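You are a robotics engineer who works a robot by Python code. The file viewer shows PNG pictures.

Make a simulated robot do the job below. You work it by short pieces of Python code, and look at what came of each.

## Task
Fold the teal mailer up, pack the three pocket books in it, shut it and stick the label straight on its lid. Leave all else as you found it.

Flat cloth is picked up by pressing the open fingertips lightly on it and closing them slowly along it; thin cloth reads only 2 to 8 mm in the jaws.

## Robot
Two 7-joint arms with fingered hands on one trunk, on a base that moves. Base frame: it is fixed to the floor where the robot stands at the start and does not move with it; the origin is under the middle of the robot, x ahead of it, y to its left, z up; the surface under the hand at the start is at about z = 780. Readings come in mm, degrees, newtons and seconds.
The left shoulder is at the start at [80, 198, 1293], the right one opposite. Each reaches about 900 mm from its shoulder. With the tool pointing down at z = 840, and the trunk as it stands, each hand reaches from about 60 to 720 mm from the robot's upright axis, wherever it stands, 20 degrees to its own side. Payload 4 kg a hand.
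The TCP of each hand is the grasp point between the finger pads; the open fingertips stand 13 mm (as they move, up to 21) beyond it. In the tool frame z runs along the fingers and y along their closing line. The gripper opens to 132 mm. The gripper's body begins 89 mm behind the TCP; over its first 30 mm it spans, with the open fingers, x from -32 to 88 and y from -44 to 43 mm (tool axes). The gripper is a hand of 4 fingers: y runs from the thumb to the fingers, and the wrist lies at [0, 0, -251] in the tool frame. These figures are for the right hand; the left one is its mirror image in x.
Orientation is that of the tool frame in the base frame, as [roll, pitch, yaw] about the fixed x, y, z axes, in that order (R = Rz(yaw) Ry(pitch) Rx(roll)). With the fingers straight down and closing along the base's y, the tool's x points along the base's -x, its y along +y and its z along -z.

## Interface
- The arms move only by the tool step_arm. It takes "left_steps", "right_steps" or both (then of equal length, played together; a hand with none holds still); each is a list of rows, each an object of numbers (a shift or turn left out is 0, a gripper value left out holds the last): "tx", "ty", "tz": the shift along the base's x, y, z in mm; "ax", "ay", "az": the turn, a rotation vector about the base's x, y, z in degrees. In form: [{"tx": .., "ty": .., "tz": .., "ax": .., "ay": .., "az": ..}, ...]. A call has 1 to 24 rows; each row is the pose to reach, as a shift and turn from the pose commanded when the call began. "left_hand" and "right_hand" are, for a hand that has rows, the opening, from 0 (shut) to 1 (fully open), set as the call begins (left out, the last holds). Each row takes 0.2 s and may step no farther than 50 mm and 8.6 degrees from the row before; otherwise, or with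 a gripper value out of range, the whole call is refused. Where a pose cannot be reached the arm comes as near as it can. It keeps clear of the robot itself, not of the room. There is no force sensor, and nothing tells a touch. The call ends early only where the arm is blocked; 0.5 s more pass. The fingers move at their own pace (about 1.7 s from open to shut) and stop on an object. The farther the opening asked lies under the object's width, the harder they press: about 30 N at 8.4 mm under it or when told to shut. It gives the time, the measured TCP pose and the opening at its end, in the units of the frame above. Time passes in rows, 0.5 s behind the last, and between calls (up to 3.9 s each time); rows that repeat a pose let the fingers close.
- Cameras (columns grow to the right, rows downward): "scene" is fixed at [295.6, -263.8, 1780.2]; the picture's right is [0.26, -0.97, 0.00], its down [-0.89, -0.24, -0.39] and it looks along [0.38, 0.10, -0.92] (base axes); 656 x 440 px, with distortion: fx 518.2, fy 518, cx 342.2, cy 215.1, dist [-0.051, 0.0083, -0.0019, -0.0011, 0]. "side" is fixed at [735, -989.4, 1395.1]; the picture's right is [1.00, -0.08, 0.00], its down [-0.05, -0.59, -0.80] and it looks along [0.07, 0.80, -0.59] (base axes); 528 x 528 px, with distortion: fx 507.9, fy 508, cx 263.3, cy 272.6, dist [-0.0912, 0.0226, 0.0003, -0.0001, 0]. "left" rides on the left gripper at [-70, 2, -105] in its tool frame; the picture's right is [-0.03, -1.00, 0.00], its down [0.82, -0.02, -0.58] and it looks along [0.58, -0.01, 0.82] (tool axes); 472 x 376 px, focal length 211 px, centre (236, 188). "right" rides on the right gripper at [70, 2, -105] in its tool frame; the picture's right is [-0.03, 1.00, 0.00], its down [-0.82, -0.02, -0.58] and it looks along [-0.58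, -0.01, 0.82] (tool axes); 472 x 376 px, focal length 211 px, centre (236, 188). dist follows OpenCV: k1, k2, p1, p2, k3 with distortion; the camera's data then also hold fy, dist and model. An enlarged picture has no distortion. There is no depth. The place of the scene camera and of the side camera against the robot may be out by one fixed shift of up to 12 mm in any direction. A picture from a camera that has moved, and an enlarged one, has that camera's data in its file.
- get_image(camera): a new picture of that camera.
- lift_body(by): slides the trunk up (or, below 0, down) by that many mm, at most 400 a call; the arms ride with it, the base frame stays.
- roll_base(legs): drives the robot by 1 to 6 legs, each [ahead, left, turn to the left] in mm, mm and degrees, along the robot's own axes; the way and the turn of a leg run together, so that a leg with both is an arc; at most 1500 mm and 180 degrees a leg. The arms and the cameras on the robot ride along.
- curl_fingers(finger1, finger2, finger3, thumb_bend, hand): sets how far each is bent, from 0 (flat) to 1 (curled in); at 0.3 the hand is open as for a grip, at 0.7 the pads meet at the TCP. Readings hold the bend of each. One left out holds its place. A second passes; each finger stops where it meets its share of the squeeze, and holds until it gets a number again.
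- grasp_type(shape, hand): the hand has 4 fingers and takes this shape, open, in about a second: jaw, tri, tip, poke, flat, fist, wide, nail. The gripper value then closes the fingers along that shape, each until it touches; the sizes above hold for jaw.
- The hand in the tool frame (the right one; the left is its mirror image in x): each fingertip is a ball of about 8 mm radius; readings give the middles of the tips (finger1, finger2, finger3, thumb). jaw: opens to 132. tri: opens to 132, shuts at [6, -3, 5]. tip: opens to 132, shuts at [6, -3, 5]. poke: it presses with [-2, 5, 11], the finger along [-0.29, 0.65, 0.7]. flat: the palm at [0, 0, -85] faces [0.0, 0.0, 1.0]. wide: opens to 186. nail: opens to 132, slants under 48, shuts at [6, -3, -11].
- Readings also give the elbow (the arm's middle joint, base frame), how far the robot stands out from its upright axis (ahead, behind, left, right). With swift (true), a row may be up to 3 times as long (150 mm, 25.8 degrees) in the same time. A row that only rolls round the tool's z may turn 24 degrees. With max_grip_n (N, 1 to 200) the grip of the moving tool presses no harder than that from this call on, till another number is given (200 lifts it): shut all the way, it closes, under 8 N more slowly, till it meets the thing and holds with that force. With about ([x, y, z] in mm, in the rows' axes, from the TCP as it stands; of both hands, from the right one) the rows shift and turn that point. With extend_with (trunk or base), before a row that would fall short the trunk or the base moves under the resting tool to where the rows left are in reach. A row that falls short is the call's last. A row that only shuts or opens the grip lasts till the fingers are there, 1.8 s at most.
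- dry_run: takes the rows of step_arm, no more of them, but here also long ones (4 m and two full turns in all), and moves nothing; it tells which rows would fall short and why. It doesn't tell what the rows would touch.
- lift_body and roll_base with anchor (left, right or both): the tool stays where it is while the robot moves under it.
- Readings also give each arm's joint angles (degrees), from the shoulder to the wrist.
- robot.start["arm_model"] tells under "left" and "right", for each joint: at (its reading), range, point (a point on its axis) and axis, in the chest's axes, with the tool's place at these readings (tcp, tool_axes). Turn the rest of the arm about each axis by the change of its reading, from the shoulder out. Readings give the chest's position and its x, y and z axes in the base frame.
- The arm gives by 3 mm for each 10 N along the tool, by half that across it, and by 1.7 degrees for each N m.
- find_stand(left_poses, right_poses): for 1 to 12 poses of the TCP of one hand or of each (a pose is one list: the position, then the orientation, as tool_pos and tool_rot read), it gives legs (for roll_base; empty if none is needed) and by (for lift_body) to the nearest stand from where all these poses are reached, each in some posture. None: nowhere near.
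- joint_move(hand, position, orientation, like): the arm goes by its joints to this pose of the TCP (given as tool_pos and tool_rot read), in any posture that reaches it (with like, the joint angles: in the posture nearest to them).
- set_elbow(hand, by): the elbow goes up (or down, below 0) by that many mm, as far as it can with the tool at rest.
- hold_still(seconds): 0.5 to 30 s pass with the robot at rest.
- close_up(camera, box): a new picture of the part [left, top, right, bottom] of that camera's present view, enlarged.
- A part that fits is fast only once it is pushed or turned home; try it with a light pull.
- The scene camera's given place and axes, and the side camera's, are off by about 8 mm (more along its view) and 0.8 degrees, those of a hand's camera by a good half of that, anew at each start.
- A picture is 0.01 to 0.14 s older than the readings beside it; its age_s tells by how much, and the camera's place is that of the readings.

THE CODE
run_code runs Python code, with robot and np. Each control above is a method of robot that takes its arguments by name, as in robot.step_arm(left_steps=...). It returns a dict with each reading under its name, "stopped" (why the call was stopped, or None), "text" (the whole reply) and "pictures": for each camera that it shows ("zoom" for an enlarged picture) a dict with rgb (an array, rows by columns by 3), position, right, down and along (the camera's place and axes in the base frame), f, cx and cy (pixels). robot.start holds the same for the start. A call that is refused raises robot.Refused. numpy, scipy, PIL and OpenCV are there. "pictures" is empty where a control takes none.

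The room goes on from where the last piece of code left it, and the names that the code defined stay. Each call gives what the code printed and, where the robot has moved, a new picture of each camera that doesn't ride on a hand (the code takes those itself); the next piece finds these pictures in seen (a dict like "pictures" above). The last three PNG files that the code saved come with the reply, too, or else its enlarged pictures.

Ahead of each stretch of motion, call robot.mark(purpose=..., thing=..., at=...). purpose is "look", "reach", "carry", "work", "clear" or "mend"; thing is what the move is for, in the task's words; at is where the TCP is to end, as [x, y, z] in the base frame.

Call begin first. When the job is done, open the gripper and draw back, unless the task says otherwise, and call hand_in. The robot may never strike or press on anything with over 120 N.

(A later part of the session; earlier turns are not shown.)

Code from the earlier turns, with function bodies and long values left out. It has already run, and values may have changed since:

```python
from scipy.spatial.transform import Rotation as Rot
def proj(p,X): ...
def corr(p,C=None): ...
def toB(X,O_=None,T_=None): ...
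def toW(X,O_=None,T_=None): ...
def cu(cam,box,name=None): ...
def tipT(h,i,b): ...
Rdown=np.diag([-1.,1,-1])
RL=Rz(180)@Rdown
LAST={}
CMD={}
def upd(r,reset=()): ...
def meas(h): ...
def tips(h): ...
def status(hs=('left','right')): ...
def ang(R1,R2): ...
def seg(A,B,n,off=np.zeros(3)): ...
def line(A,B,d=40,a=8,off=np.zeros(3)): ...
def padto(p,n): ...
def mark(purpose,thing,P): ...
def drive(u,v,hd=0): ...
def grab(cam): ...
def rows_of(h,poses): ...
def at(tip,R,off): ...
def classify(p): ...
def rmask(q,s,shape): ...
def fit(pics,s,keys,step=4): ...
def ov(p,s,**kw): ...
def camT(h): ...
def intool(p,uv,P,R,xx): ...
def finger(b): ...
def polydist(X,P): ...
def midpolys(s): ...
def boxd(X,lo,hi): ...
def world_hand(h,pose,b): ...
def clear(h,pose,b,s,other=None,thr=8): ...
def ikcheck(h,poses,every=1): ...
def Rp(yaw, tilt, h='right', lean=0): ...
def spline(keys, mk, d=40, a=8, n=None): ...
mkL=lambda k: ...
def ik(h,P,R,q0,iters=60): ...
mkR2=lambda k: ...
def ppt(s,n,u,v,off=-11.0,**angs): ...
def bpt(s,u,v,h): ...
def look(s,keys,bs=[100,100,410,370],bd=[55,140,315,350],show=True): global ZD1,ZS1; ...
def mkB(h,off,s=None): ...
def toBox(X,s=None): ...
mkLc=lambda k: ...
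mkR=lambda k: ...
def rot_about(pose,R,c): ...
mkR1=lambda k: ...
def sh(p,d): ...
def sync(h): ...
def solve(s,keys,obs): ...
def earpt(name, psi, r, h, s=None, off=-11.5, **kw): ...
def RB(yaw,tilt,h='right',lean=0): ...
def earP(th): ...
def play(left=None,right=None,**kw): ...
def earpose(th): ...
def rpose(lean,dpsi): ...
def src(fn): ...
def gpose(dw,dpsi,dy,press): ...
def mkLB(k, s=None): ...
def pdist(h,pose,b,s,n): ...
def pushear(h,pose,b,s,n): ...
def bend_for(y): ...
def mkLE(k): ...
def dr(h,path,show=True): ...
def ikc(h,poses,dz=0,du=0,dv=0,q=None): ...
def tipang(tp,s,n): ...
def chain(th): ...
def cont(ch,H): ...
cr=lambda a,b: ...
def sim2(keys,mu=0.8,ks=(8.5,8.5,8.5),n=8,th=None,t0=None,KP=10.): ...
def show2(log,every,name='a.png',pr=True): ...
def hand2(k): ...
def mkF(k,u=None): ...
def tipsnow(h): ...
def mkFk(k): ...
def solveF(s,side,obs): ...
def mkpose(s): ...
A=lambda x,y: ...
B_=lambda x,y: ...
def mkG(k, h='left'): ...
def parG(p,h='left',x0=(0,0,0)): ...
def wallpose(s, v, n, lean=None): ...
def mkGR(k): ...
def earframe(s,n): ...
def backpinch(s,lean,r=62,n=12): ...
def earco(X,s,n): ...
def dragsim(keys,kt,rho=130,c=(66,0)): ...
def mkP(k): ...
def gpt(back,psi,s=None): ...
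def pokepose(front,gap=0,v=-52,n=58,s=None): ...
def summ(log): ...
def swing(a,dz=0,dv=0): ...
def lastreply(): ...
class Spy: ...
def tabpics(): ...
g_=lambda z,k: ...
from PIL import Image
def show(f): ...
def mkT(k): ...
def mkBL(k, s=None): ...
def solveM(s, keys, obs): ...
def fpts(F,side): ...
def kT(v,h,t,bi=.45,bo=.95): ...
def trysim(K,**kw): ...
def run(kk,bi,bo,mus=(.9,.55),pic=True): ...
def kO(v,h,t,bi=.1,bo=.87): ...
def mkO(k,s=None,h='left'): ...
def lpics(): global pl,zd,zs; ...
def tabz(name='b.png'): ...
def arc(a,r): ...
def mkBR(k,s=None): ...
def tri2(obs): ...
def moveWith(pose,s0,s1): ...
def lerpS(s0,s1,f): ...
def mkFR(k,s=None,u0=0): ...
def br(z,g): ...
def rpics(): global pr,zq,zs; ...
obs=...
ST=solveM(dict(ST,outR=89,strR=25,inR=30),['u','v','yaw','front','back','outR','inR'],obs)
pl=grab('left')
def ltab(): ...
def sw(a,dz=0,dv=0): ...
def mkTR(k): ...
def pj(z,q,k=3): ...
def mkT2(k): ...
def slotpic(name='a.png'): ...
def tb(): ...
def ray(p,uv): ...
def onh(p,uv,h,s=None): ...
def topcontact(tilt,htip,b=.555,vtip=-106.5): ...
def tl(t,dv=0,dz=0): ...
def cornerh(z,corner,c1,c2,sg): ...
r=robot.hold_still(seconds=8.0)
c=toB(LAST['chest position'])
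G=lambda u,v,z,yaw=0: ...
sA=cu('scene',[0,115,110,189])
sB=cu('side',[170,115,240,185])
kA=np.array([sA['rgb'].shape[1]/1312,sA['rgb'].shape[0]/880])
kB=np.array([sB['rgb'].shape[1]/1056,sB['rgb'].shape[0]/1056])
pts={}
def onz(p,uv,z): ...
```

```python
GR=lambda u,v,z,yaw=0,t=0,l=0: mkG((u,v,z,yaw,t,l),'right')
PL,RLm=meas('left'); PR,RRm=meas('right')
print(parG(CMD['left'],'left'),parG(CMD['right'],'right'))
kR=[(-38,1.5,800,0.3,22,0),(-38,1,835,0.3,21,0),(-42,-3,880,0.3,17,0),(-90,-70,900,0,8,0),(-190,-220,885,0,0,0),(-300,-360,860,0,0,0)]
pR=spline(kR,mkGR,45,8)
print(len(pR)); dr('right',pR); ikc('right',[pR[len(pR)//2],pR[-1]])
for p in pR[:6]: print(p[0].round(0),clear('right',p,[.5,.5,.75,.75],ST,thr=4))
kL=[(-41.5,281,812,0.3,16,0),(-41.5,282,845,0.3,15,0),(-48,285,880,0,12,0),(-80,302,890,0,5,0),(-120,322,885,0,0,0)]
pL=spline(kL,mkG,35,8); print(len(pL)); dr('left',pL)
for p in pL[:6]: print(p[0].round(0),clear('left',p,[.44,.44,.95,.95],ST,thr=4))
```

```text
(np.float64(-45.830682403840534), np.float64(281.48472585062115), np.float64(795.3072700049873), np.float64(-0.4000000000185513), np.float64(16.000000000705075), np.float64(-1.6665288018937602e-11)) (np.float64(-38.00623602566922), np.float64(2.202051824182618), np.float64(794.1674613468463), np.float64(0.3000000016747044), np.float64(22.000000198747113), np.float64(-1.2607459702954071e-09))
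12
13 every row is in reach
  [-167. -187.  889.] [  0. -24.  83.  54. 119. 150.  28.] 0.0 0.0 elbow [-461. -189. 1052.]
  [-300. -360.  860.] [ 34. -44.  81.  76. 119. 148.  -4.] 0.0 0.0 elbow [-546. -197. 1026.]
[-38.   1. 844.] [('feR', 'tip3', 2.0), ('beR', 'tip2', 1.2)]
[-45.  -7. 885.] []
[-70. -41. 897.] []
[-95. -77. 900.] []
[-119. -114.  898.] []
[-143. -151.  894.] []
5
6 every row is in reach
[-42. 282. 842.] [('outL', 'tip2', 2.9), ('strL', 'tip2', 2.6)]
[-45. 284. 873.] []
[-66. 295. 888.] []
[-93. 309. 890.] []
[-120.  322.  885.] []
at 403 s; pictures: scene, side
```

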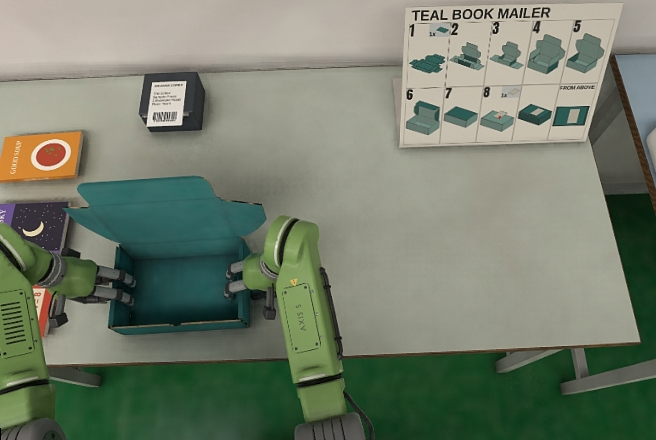

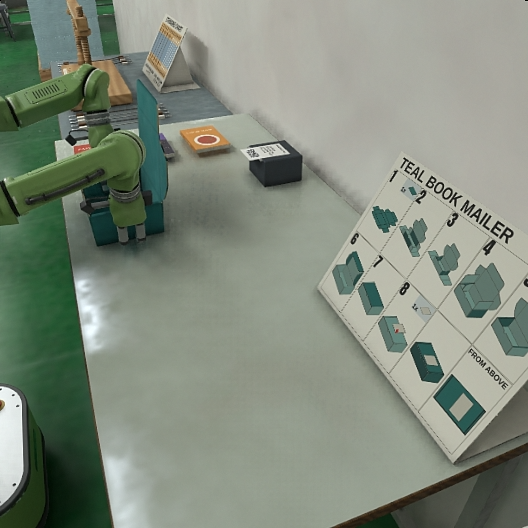

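```python
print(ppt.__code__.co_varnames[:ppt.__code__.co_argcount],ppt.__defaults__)
print(RL.round(2).tolist(),Rdown.round(2).tolist())
def unit(x): return x/np.linalg.norm(x)
def wingpose(h,s,along=268.5,dep=36,lead=0,pl=0,ztip=5):
    pn,sg=('wL',1) if h=='left' else ('wR',-1)
    c=ppt(s,pn,along,sg*(110.7+dep),0)
    a=unit(ppt(s,pn,along+10,sg*(110.7+dep),0)-c); d=unit(ppt(s,pn,along,sg*(120.7+dep),0)-c)
    z=-a; x=d*(-1 if h=='left' else 1); y=np.cross(z,x)
    R=np.stack([x,y,z],1)
    R=Rot.from_rotvec(np.radians(pl)*y*(1 if y@np.array([-.5,-sg,0])>0 else -1)*(-sg)).as_matrix()@R
    R=Rot.from_rotvec(np.radians(lead*sg)*a).as_matrix()@R
    return (c-R@np.array([0,0,ztip]),R)
def S(**k): s=dict(ST); s.update(k); return s
c=toB(LAST['chest position'])
for h in ('left','right'):
    seq=[sh(wingpose(h,ST),np.array([0,0,45.])),wingpose(h,ST),wingpose(h,S(wL=45,wR=45)),wingpose(h,S(wL=95,wR=95)),wingpose(h,S(wL=95,wR=95,lid=30)),wingpose(h,S(wL=95,wR=95,lid=58))]
    print(h,[np.round(parG(p,h),0).tolist() for p in seq[1::2]])
    for (cu_,cv_,dz) in [(-570,160,0),(-570,160,100),(-630,140,100)]:
        print(cu_,cv_,dz); ikc(h,seq,dz=dz,du=cu_-c[0],dv=cv_-c[1],q=np.array([5,5,70,35,128,137,-60 if h=='left' else -60.]))
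```

```text
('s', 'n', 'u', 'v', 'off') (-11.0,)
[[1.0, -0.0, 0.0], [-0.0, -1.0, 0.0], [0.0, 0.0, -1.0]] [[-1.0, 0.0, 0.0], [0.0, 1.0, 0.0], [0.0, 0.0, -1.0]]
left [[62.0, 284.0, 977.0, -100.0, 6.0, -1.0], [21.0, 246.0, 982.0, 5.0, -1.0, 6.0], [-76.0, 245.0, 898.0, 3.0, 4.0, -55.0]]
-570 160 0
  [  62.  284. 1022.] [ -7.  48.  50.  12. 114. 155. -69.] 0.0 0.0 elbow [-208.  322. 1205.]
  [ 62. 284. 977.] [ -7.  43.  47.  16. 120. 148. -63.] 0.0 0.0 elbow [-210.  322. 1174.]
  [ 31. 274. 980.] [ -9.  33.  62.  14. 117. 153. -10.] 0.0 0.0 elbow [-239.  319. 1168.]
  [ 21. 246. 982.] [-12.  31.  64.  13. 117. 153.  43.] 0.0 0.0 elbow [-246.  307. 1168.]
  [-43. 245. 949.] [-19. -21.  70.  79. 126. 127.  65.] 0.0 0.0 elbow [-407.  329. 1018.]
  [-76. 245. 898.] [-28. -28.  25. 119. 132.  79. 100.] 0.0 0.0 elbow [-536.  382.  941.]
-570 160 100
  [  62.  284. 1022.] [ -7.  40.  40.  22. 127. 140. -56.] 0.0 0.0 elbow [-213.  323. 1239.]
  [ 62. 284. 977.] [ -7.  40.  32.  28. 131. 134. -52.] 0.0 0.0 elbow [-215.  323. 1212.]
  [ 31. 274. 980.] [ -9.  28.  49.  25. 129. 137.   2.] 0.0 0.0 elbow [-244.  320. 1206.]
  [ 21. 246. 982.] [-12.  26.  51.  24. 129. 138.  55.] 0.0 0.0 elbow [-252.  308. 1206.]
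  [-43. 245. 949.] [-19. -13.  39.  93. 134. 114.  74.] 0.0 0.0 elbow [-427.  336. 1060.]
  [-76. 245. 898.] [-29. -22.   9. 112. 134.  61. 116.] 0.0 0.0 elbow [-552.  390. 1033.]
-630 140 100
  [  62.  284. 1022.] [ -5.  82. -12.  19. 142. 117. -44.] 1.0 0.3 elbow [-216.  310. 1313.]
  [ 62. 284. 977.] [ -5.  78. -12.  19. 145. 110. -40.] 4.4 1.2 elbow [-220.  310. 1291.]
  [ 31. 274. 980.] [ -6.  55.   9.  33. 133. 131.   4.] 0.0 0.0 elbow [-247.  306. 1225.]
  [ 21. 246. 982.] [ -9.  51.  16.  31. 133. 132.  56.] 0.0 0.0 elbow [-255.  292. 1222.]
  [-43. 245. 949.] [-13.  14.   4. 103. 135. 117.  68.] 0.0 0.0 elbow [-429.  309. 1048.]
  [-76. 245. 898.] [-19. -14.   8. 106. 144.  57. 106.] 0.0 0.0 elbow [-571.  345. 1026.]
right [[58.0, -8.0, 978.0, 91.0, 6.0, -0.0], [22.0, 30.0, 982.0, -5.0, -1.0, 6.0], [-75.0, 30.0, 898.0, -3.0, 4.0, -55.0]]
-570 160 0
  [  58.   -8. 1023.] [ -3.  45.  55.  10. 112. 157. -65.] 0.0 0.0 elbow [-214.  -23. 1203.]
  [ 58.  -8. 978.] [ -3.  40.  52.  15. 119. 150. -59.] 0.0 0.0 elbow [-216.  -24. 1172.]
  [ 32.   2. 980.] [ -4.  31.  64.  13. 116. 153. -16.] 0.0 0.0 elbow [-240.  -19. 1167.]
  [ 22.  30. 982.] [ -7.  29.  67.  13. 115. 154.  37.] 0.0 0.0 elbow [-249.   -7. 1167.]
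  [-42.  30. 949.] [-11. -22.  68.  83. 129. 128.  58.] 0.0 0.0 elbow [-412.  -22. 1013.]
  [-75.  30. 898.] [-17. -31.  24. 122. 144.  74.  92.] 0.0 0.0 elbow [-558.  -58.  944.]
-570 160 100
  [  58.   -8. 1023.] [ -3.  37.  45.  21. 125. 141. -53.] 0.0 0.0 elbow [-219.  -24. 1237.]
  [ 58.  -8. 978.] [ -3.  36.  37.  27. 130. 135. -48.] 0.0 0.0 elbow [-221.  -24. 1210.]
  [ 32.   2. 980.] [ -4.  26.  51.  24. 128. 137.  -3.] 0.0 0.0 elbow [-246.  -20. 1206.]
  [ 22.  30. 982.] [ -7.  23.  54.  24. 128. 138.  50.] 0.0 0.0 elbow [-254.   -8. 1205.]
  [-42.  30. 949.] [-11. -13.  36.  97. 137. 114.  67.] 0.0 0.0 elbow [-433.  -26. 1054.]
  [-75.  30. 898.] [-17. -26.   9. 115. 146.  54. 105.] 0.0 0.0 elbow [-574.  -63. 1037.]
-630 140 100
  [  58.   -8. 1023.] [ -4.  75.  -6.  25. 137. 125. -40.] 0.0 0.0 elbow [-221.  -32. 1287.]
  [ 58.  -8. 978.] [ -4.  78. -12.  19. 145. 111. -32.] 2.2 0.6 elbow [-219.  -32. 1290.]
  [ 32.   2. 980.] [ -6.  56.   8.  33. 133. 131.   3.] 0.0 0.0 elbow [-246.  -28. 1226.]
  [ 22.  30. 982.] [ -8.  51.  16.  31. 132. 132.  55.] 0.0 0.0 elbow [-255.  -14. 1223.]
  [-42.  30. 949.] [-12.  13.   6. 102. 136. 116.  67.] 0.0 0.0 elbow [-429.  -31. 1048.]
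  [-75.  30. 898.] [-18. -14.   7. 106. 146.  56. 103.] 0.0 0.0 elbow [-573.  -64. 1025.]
at 403 s; pictures: none, as the robot has not moved
```

```python
kR=[(-38,0,800,0.3,22,0),(-38,-1,835,0.3,21,0),(-42,-6,880,0.3,17,0),(-85,-85,900,0,8,0),(-160,-260,885,0,0,0),(-225,-440,870,0,0,0)]
pR=spline(kR,mkGR,45,8); dr('right',pR); ikc('right',[pR[-1]])
ikc('left',[G(-68,490,850),G(-68,490,793),G(-30,300,878),G(-25,138,783)])
P,R=CMD['left']
un=[(P+np.array([2,-1.3,4]),R),(P+np.array([3.8,-2.2,8.3]),R)]
mark('clear','right side wall of the mailer',pR[-1][0])
play(right=pR)
mark('clear','left side wall of the mailer',un[-1][0])
play(left=un)
upd(robot.curl_fingers(finger1=.44,finger2=.44,hand='left'))
status(); tb()
zs=cu('scene',[100,235,265,345]); br(zs,2.0).resize((1312,880)).save('a.png')
zq=cu('side',[75,170,170,265]); br(zq,2.5).resize((1056,1056)).save('b.png'); z=slotpic('c.png')
```

```text
14 every row is in reach
  [-225. -440.  870.] [ 37. -17.  79.  47. 125. 142.  -2.] 0.0 0.0 elbow [-464. -260. 1052.]
  [-68. 490. 850.] [ 30.  35.  26.  41. 134. 128.  14.] 0.0 0.0 elbow [-333.  337. 1071.]
  [-68. 490. 793.] [ 30.  43.   2.  52. 139. 120.  19.] 0.0 0.0 elbow [-334.  336. 1043.]
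  [-30. 300. 878.] [ 10.  21.  53.  31. 132. 131.  32.] 0.0 0.0 elbow [-330.  247. 1089.]
  [-25. 138. 783.] [ -7.  34.   6.  60. 136. 125.  54.] 0.0 0.0 elbow [-329.  177. 1015.]
left P [-40.1 278.6 802.9] err [ 1.9 -0.7 -0.7] roterr [0.3 0.1 0.1] gap 37.0 bend [0.47, 0.44, 0.95, 0.95] 
  q [15.1, 24.7, 29.6, 44.3, 149.6, 128.2, 31.6] 
  tips [[-58.5, 232.6, 804.8], [-22.3, 227.2, 807.2], [-21.6, 269.1, 842.0], [-58.9, 265.2, 845.5]]
right P [-223.3 -437.8  867.1] err [ 1.7  2.2 -2.9] roterr [ 0.2  0.4 -0.4] gap 25.0 bend [0.5, 0.5, 0.74, 0.75] 
  q [37.0, -14.2, 72.1, 54.6, 119.8, 148.0, -6.7] 
  tips [[-240.8, -397.1, 861.8], [-205.0, -397.5, 863.1], [-205.3, -438.1, 867.2], [-241.3, -436.5, 867.7]]
t 409.6 chest [-634.     8.4 1258.5]
R [[-204.9, -533.7, 78.8], [-169.1, -534.3, 80.1], [-169.6, -575.0, 84.2], [-205.6, -573.1, 84.7]] [[18.0, 41.0, 6.0], [-18.0, 40.0, 4.0], [-18.0, -0.0, -0.0], [18.0, 1.0, -0.0]]
L [[-19.3, 95.0, 21.8], [16.9, 89.5, 24.2], [17.8, 131.3, 59.0], [-19.6, 127.6, 62.5]]
at 410 s; pictures: scene, side, a.png, b.png, c.png
```

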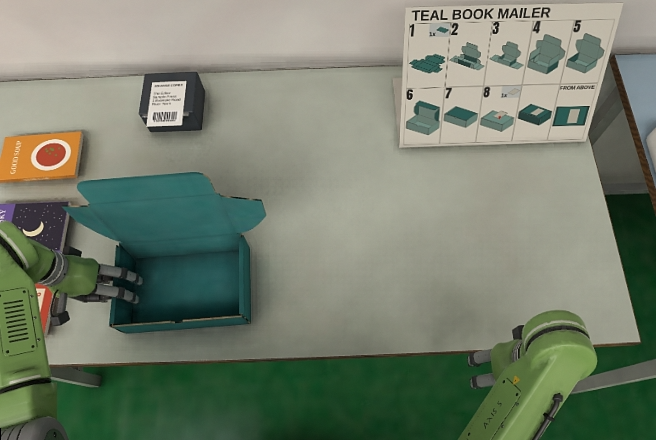

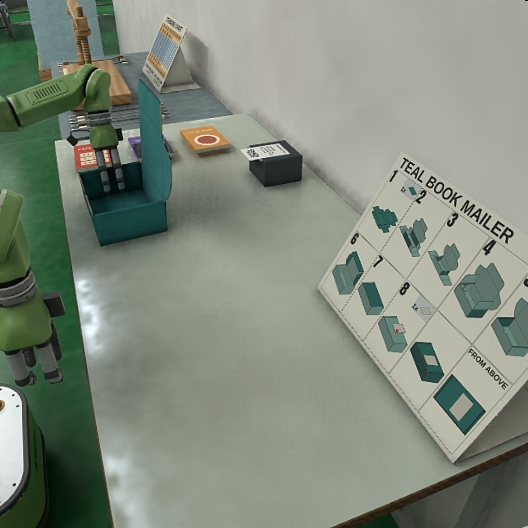

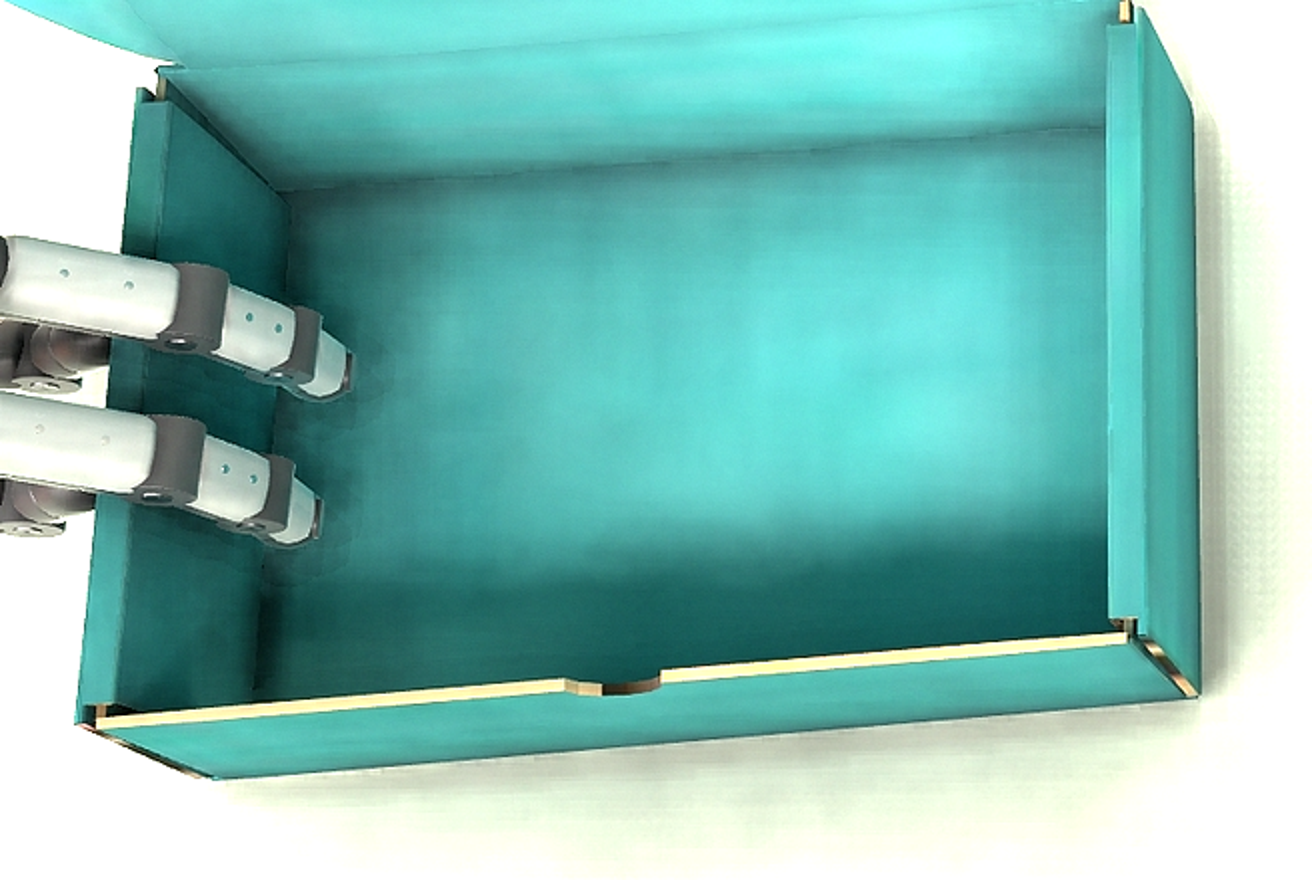

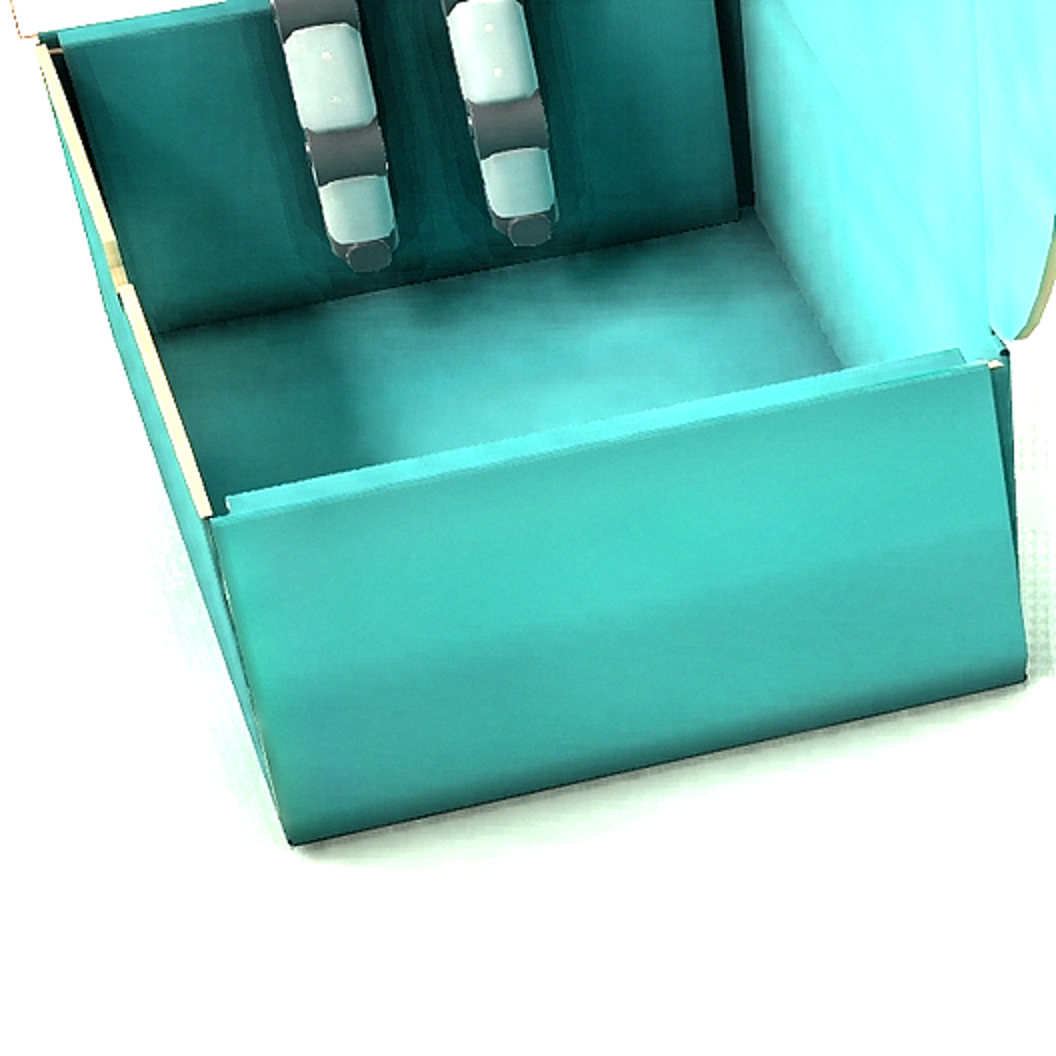

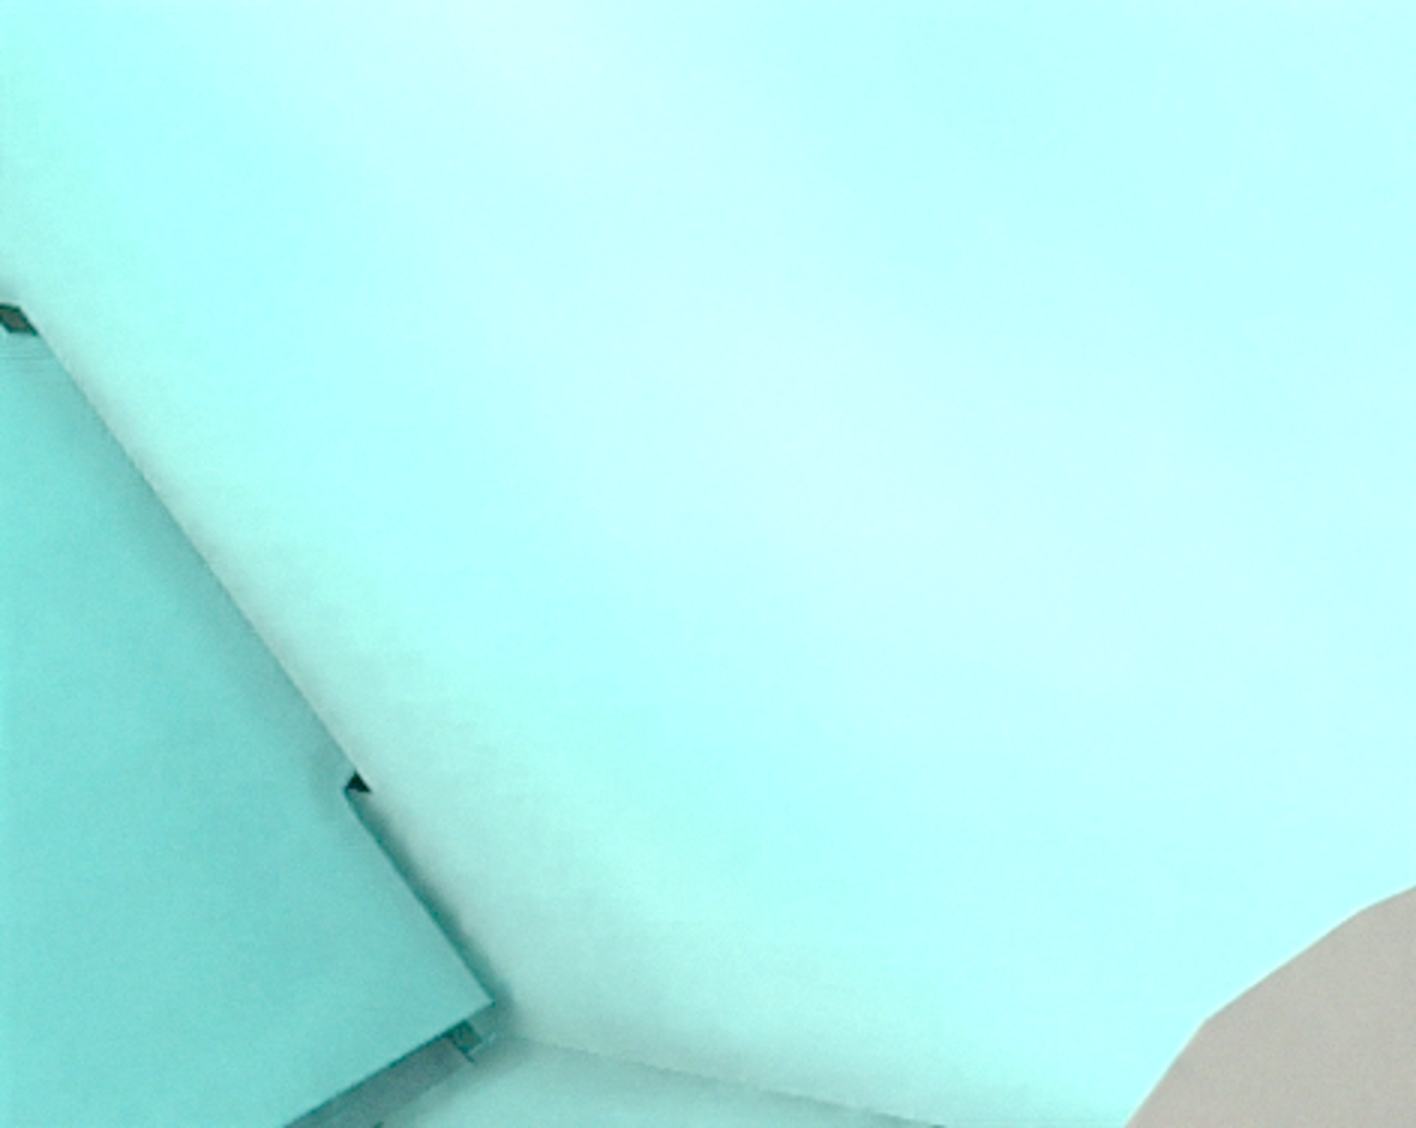

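```python
ST.update(outR=90,strR=90,inR=90,beR=90,feR=90)
obs=[(zs,B_((98,722)),'front',-152,118.6,0),(zs,B_((1127,637)),'front',-152,-118.6,0),
     (zq,B_((290,845)),'outR',-78.4,-120.5,-1.5),(zq,B_((1027,680)),'outR',78.4,-120.5,-1.5),(zq,B_((213,520)),'outR',-78.4,-197.4,-1.5),(zq,B_((1000,369)),'outR',78.4,-197.4,-1.5)]
r=solveM(ST,['u','v','yaw','front'],obs); print(r)
kL=[(-41,283,814,0,16,0),(-41,286,848,0,14,0),(-44,300,884,0,10,0),(-56,380,893,0,4,0),(-66,462,872,0,1,0),(-68,490,835,0,0,0)]
pL=spline(kL,mkG,35,8); print([p[0].round(0).tolist() for p in pL])
mark('reach','red pocket book',pL[-1][0])
play(left=pL,left_hand=1.0)
status(('left',)); print(LAST['left_fingertips'],LAST['left_shape'])
pl=grab('left'); br(pl,1.2).resize((1416,1128)).save('a.png')
sA=cu('scene',[0,260,120,360]); br(sA,1.3).resize((1312,880)).save('b.png')
sB=cu('side',[60,120,160,220]); br(sB,1.3).resize((1056,1056)).save('c.png')
```

```text
Traceback (most recent call last):
  File "code252", line 2, in <module>
    obs=[(zs,B_((98,722)),'front',-152,118.6,0),(zs,B_((1127,637)),'front',-152,-118.6,0),
             ~~^^^^^^^^^^
TypeError: <lambda>() missing 1 required positional argument: 'y'
at 410 s; pictures: none, as the robot has not moved
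```

```python
obs=[(zs,B_(98,722),'front',-152,118.6,0),(zs,B_(1127,637),'front',-152,-118.6,0),
     (zq,B_(290,845),'outR',-78.4,-120.5,-1.5),(zq,B_(1027,680),'outR',78.4,-120.5,-1.5),(zq,B_(213,520),'outR',-78.4,-197.4,-1.5),(zq,B_(1000,369),'outR',78.4,-197.4,-1.5)]
try:
    r=solveM(ST,['u','v','yaw','front'],obs); print(r)
except Exception as e: print('err',e)
kL=[(-41,283,814,0,16,0),(-41,286,848,0,14,0),(-44,300,884,0,10,0),(-56,380,893,0,4,0),(-66,462,872,0,1,0),(-68,490,835,0,0,0)]
pL=spline(kL,mkG,35,8); print([p[0].round(0).tolist() for p in pL])
mark('reach','red pocket book',pL[-1][0])
play(left=pL,left_hand=1.0)
status(('left',)); print(LAST['left_fingertips'],LAST['left_shape'])
pl=grab('left'); br(pl,1.2).resize((1416,1128)).save('a.png')
sA=cu('scene',[0,260,120,360]); br(sA,1.3).resize((1312,880)).save('b.png')
sB=cu('side',[60,120,160,220]); br(sB,1.3).resize((1056,1056)).save('c.png')
```

```text
{'u': -33.2, 'v': 136.8, 'yaw': 2.6, 'front': 90.3} res [-3.4  0.1 -0.5 -0.4  0.4  3.   3.8  2.3  1.1  2.4 -3.8 -1.2]
{'u': -33.2, 'v': 136.8, 'yaw': 2.6, 'front': 90.3, 'beR': 90, 'feR': 90, 'back': 86.7, 'lid': -3.0, 'feL': 90, 'beL': 90, 'wL': -10, 'outL': 90, 'strL': 90, 'inL': 90, 'pitch': 0, 'roll': 0, 'dz': 0, 'outR': 90, 'strR': 90, 'inR': 90, 'wR': -0.2}
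[[-41.0, 286.0, 846.0], [-43.0, 294.0, 877.0], [-48.0, 321.0, 889.0], [-52.0, 353.0, 892.0], [-57.0, 385.0, 893.0], [-61.0, 416.0, 889.0], [-64.0, 447.0, 879.0], [-67.0, 473.0, 862.0], [-68.0, 490.0, 835.0]]
left P [-66.1 491.5 834.4] err [ 1.9  1.5 -0.6] roterr [-0.  -0.1 -0. ] gap 184.0 bend [0.03, 0.04, 0.02, 0.0] 
  q [30.2, 33.2, 28.9, 38.0, 136.7, 124.3, 16.3] 
  tips [[-84.2, 390.4, 846.6], [-47.9, 390.7, 846.3], [-47.7, 593.6, 846.9], [-84.9, 592.1, 847.6]]
t 412.4 chest [-634.7    9.8 1258.3]
[[-18.0, 101.1, -12.2], [18.3, 100.8, -11.9], [18.4, -102.1, -12.5], [-18.8, -100.6, -13.2]] wide
at 412 s; pictures: scene, side, a.png, b.png, c.png
```

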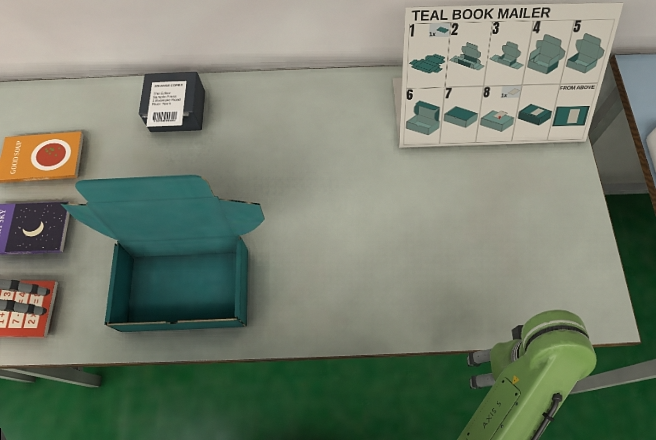

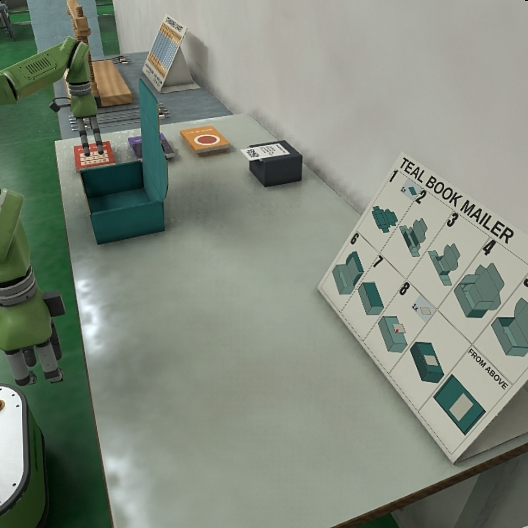

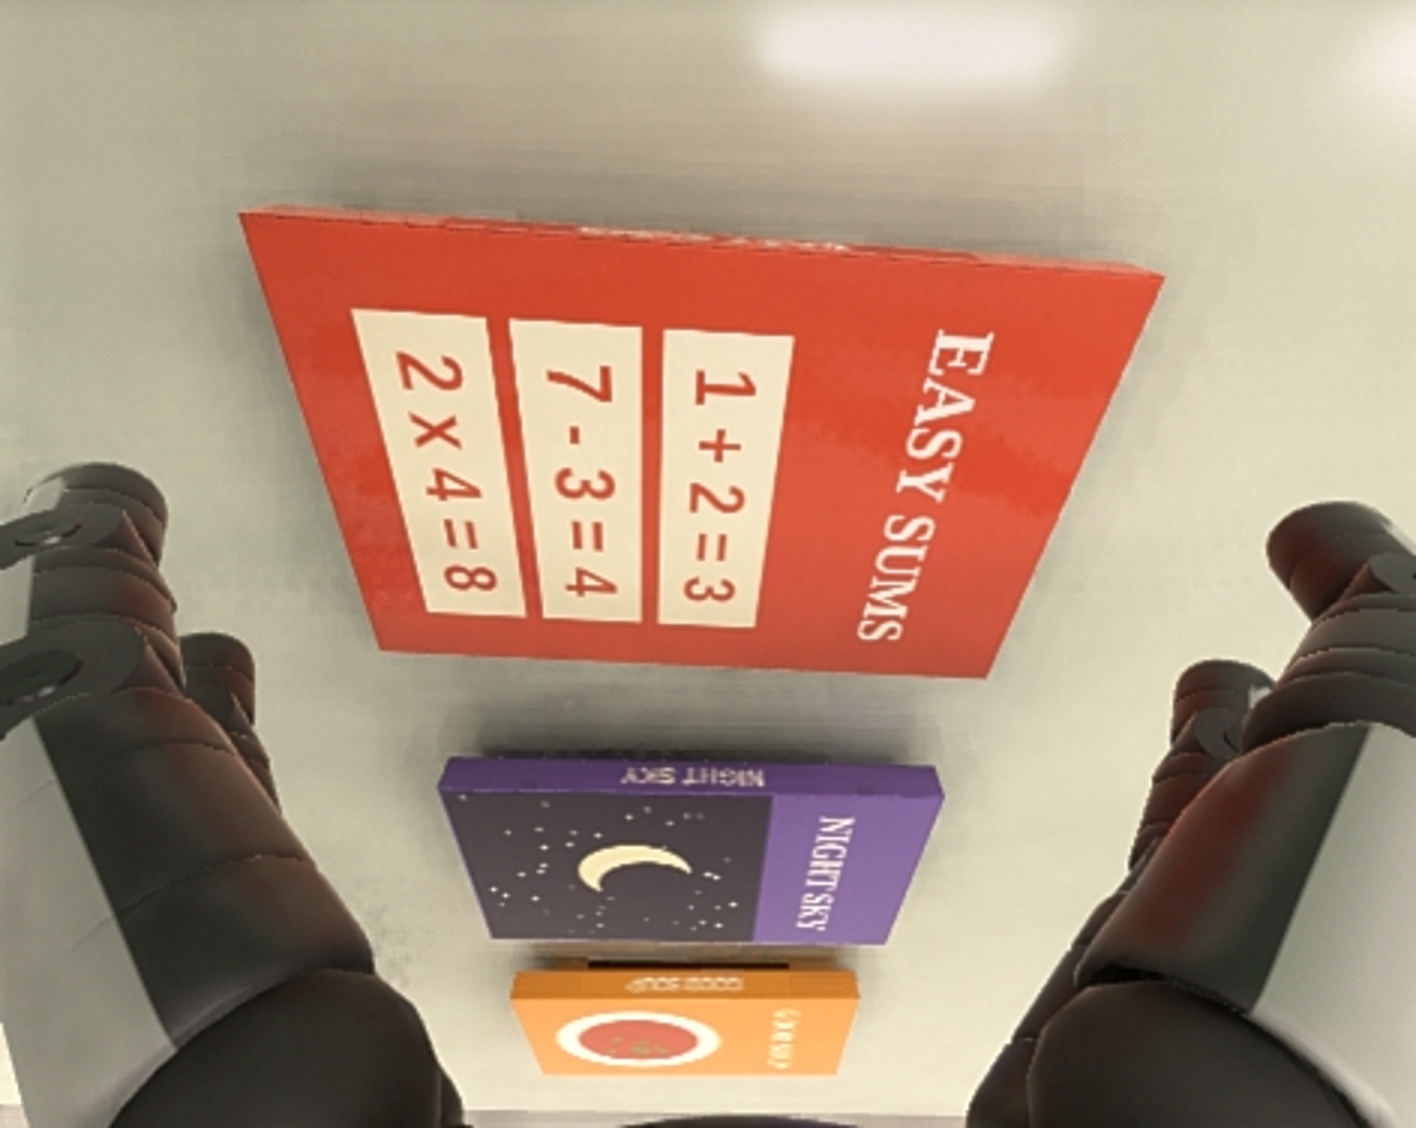

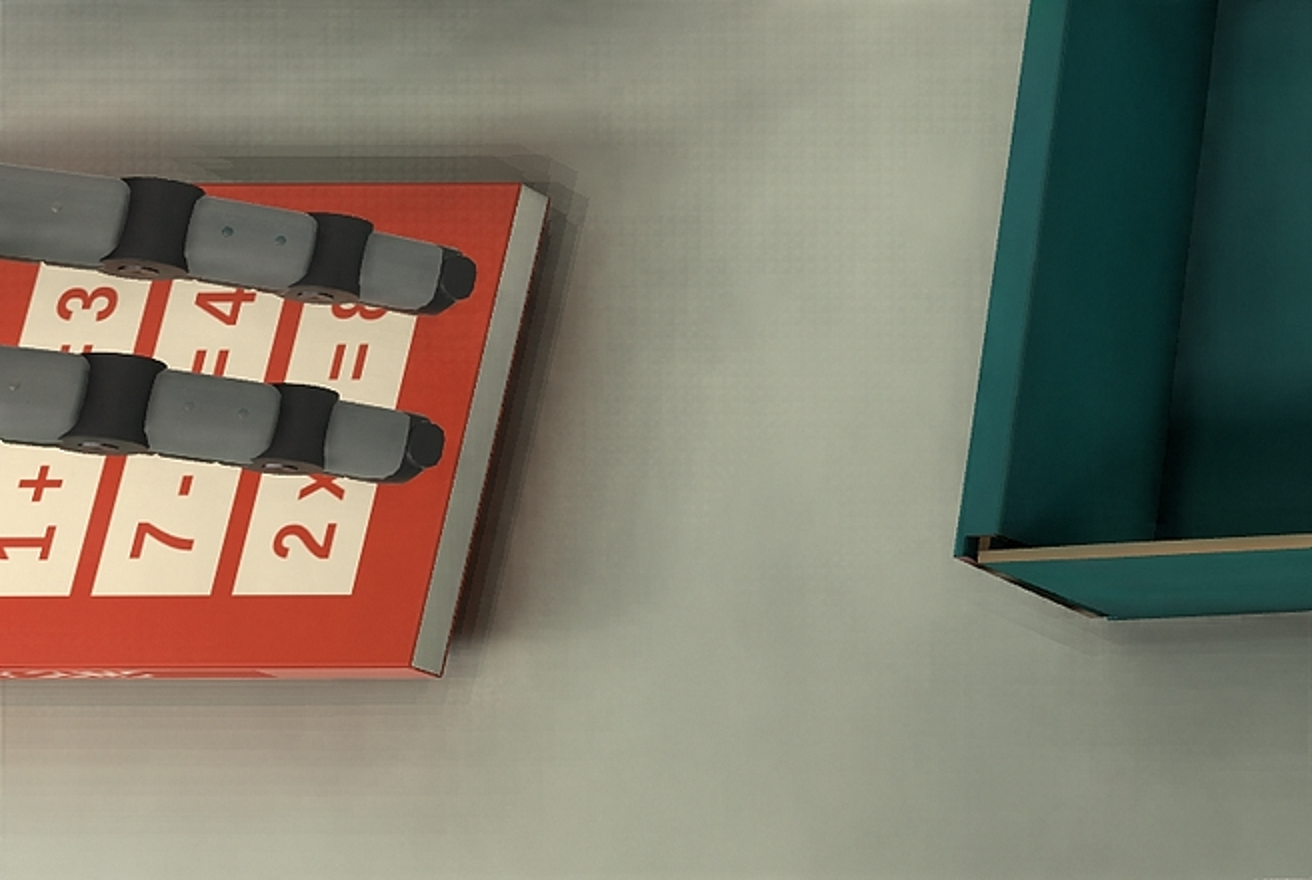

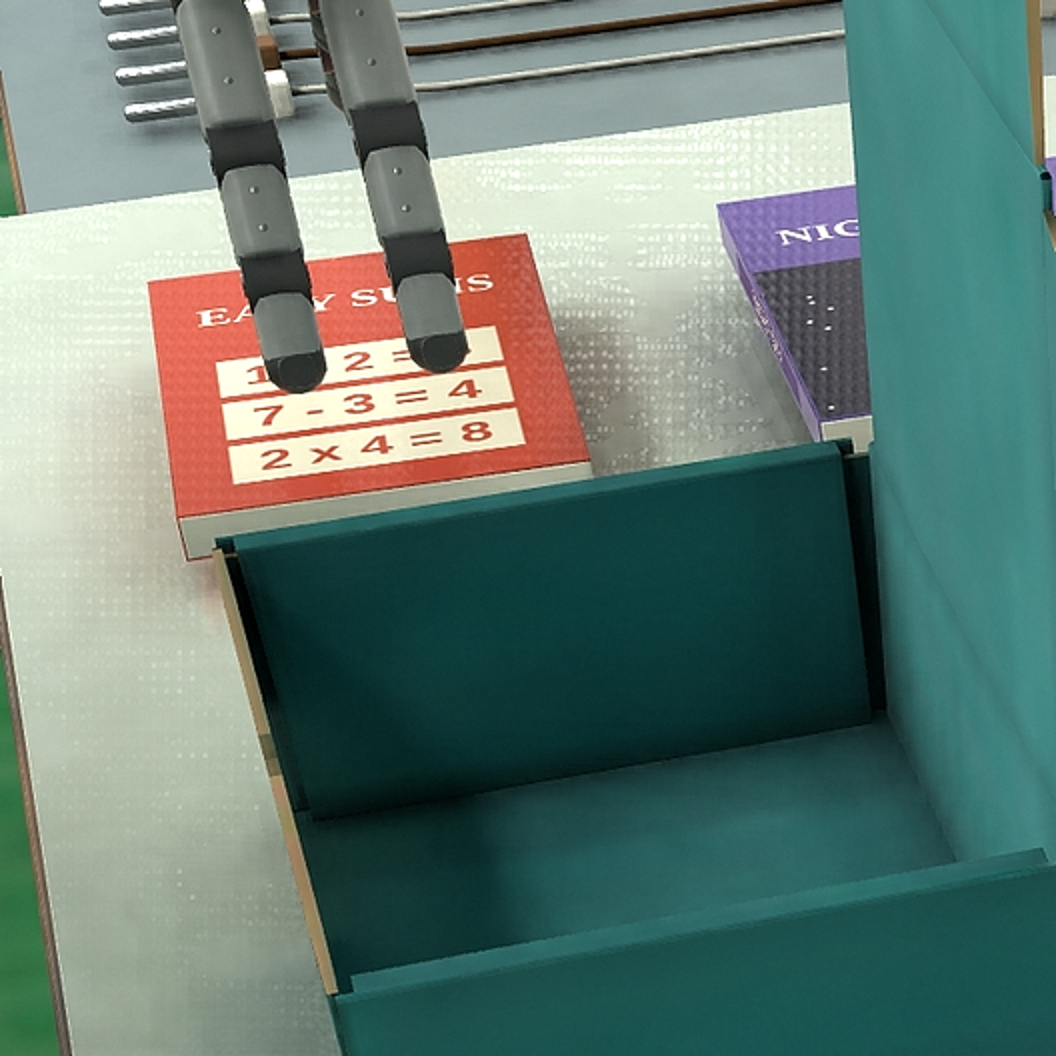

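```python
def book(p,cs,z=805,k=3):
    X=np.array([onz(p,np.array(c)/k,z) for c in cs])  # near-front, far-front, far-back, near-back
    ctr=X.mean(0); d=(X[1]-X[0])+(X[2]-X[3])
    print(X[:,:2].round(1).tolist(),'ctr',ctr.round(1),'yaw',round(np.degrees(np.arctan2(-d[0],d[1])),2),'L',np.linalg.norm(X[1]-X[0]).round(1),np.linalg.norm(X[2]-X[3]).round(1),'W',np.linalg.norm(X[3]-X[0]).round(1))
book(pl,[(239,213),(1165,277),(987,678),(381,649)])
book(pl,[(439,789),(944,796),(887,945),(492,938)])
book(pl,[(511,996),(861,998),(837,1076),(542,1074)])
kA=np.array([sA['rgb'].shape[1]/1312,sA['rgb'].shape[0]/880]); print(sA['rgb'].shape)
for a,b in [((411,667),(177,517)),((521,184),(590,461))]:
    print(tri2([(sA,np.array(a)*kA),(sB,np.array(b)/2)]))
print(onz(sB,np.array((148,283))/2,805),onz(sB,np.array((527,234))/2,805))
zs=cu('scene',[95,225,265,345]); br(zs,2.0).resize((zs['rgb'].shape[1]*2,zs['rgb'].shape[0]*2)).save('a.png')
zq=cu('side',[75,155,175,255]); br(zq,2.0).resize((1056,1056)).save('b.png')
```

```text
[[-123.7, 399.5], [-117.8, 575.7], [-8.7, 571.7], [-14.4, 396.5]] ctr [-66.2 485.9 805. ] yaw -1.89 L 176.4 175.3 W 109.4
[[50.4, 399.1], [48.1, 572.9], [156.5, 573.8], [157.1, 399.4]] ctr [103.  486.3 805. ] yaw 0.49 L 173.8 174.5 W 106.7
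[[216.9, 398.7], [211.7, 571.5], [319.9, 575.3], [325.0, 400.8]] ctr [268.4 486.6 805. ] yaw 1.69 L 172.9 174.6 W 108.1
(444, 656, 3)
(array([-123.48,  403.33,  805.21]), array([-0.1, -0.4, -0.4,  0.2]))
(array([-13.38, 400.37, 804.54]), array([-0. , -0.3, -0.3,  0.2]))
[-117.06  577.94  805.  ] [ -6.77 574.98 805.  ]
at 412 s; pictures: a.png, b.png
```

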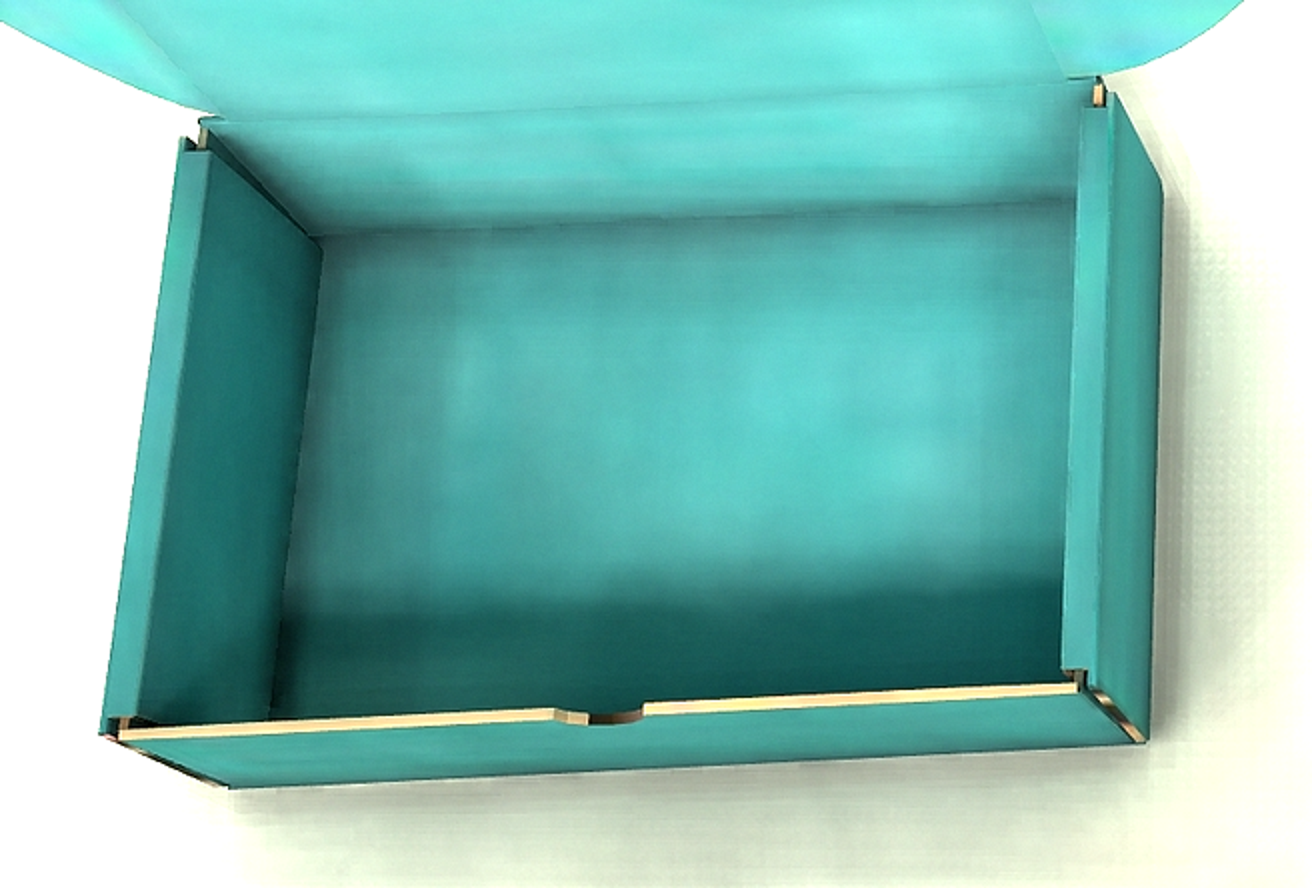

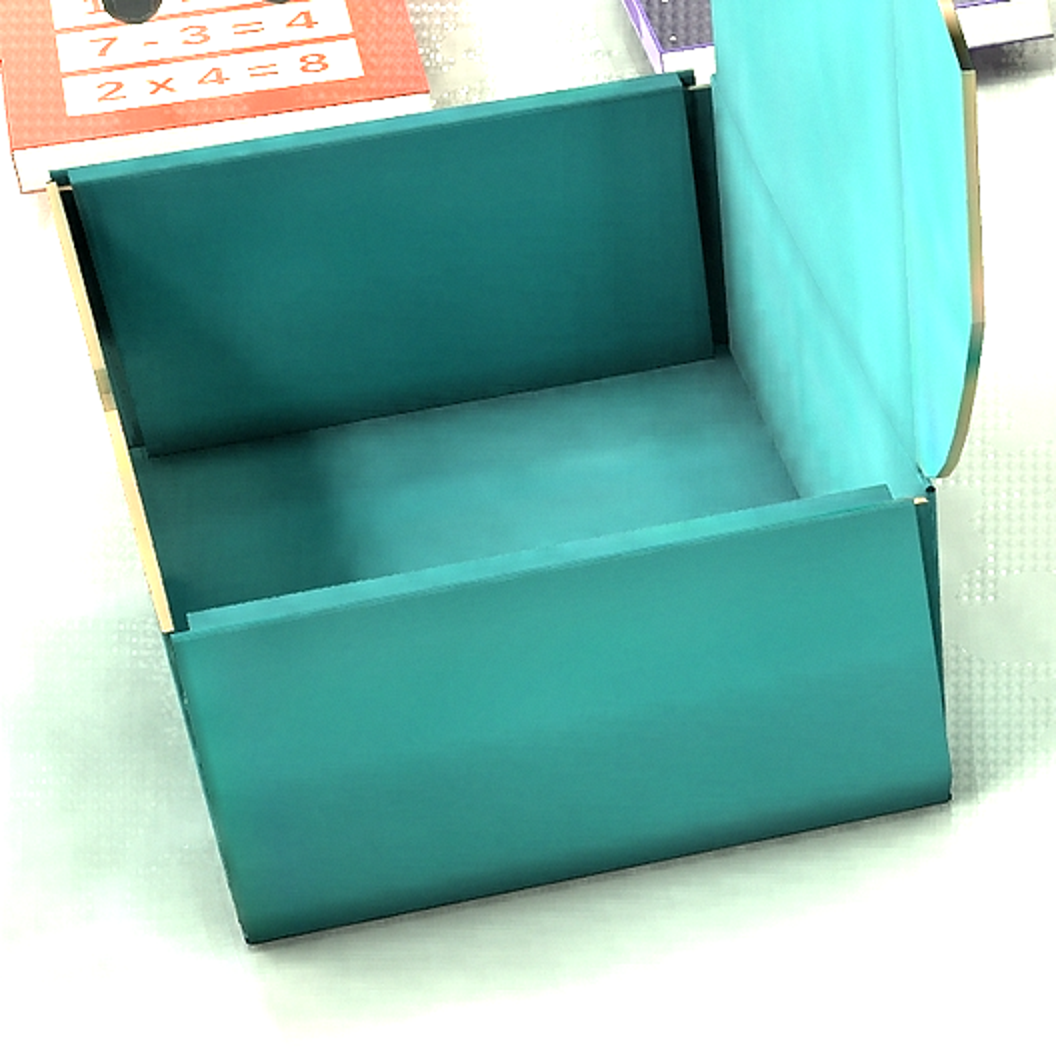

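```python
from PIL import ImageDraw
def ovtips(p,k,h='left',gain=1.6,size=None):
    im=br(p,gain); sz=size or (p['rgb'].shape[1]*k,p['rgb'].shape[0]*k); kk=np.array([sz[0]/p['rgb'].shape[1],sz[1]/p['rgb'].shape[0]])
    im=im.resize(sz,Image.BICUBIC); d=ImageDraw.Draw(im); pc=corr(p)
    for t in tips(h):
        W=toW(t); n=unit(W-pc['position']); a=unit(np.cross(n,[0,1,0.3])); b=np.cross(n,a)
        pts=[tuple((proj(pc,W+8*(np.cos(x)*a+np.sin(x)*b))+0.5)*kk-0.5) for x in np.linspace(0,2*np.pi,40)]
        d.line(pts,fill=(0,255,0),width=1)
    return im
ovtips(pl,3,gain=2.2).save('a.png'); ovtips(sA,2,size=(1312,888),gain=2).save('b.png'); ovtips(sB,2,gain=2).save('c.png')
obs=[(zs,B_(119,735),'front',-152,118.6,0),(zs,B_(1077,687),'front',-152,-118.6,0),(zs,B_(202,121),'back',152.5,118.6,0),(zs,B_(1099,78),'back',152.5,-118.6,0),
     (zq,B_(248,942),'outR',-78.4,-120.5,-1.5),(zq,B_(951,798),'outR',78.4,-120.5,-1.5),(zq,B_(173,637),'outR',-78.4,-197.4,-1.5),(zq,B_(926,504),'outR',78.4,-197.4,-1.5),(zq,B_(53,186),'front',-152,118.6,0)]
ST=solveM(ST,['u','v','yaw','front','back'],obs)
```

```text
{'u': -34.1, 'v': 142.7, 'yaw': 0.6, 'front': 89.0, 'back': 86.7} res [-2.3 -0.7 -0.1  0.3 -2.1 -0.6 -0.4  0.2  0.3  3.7  4.1  3.4  1.4  1.8 -4.  -0.4 -0.2 -0.7]
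at 412 s; pictures: a.png, b.png, c.png
```

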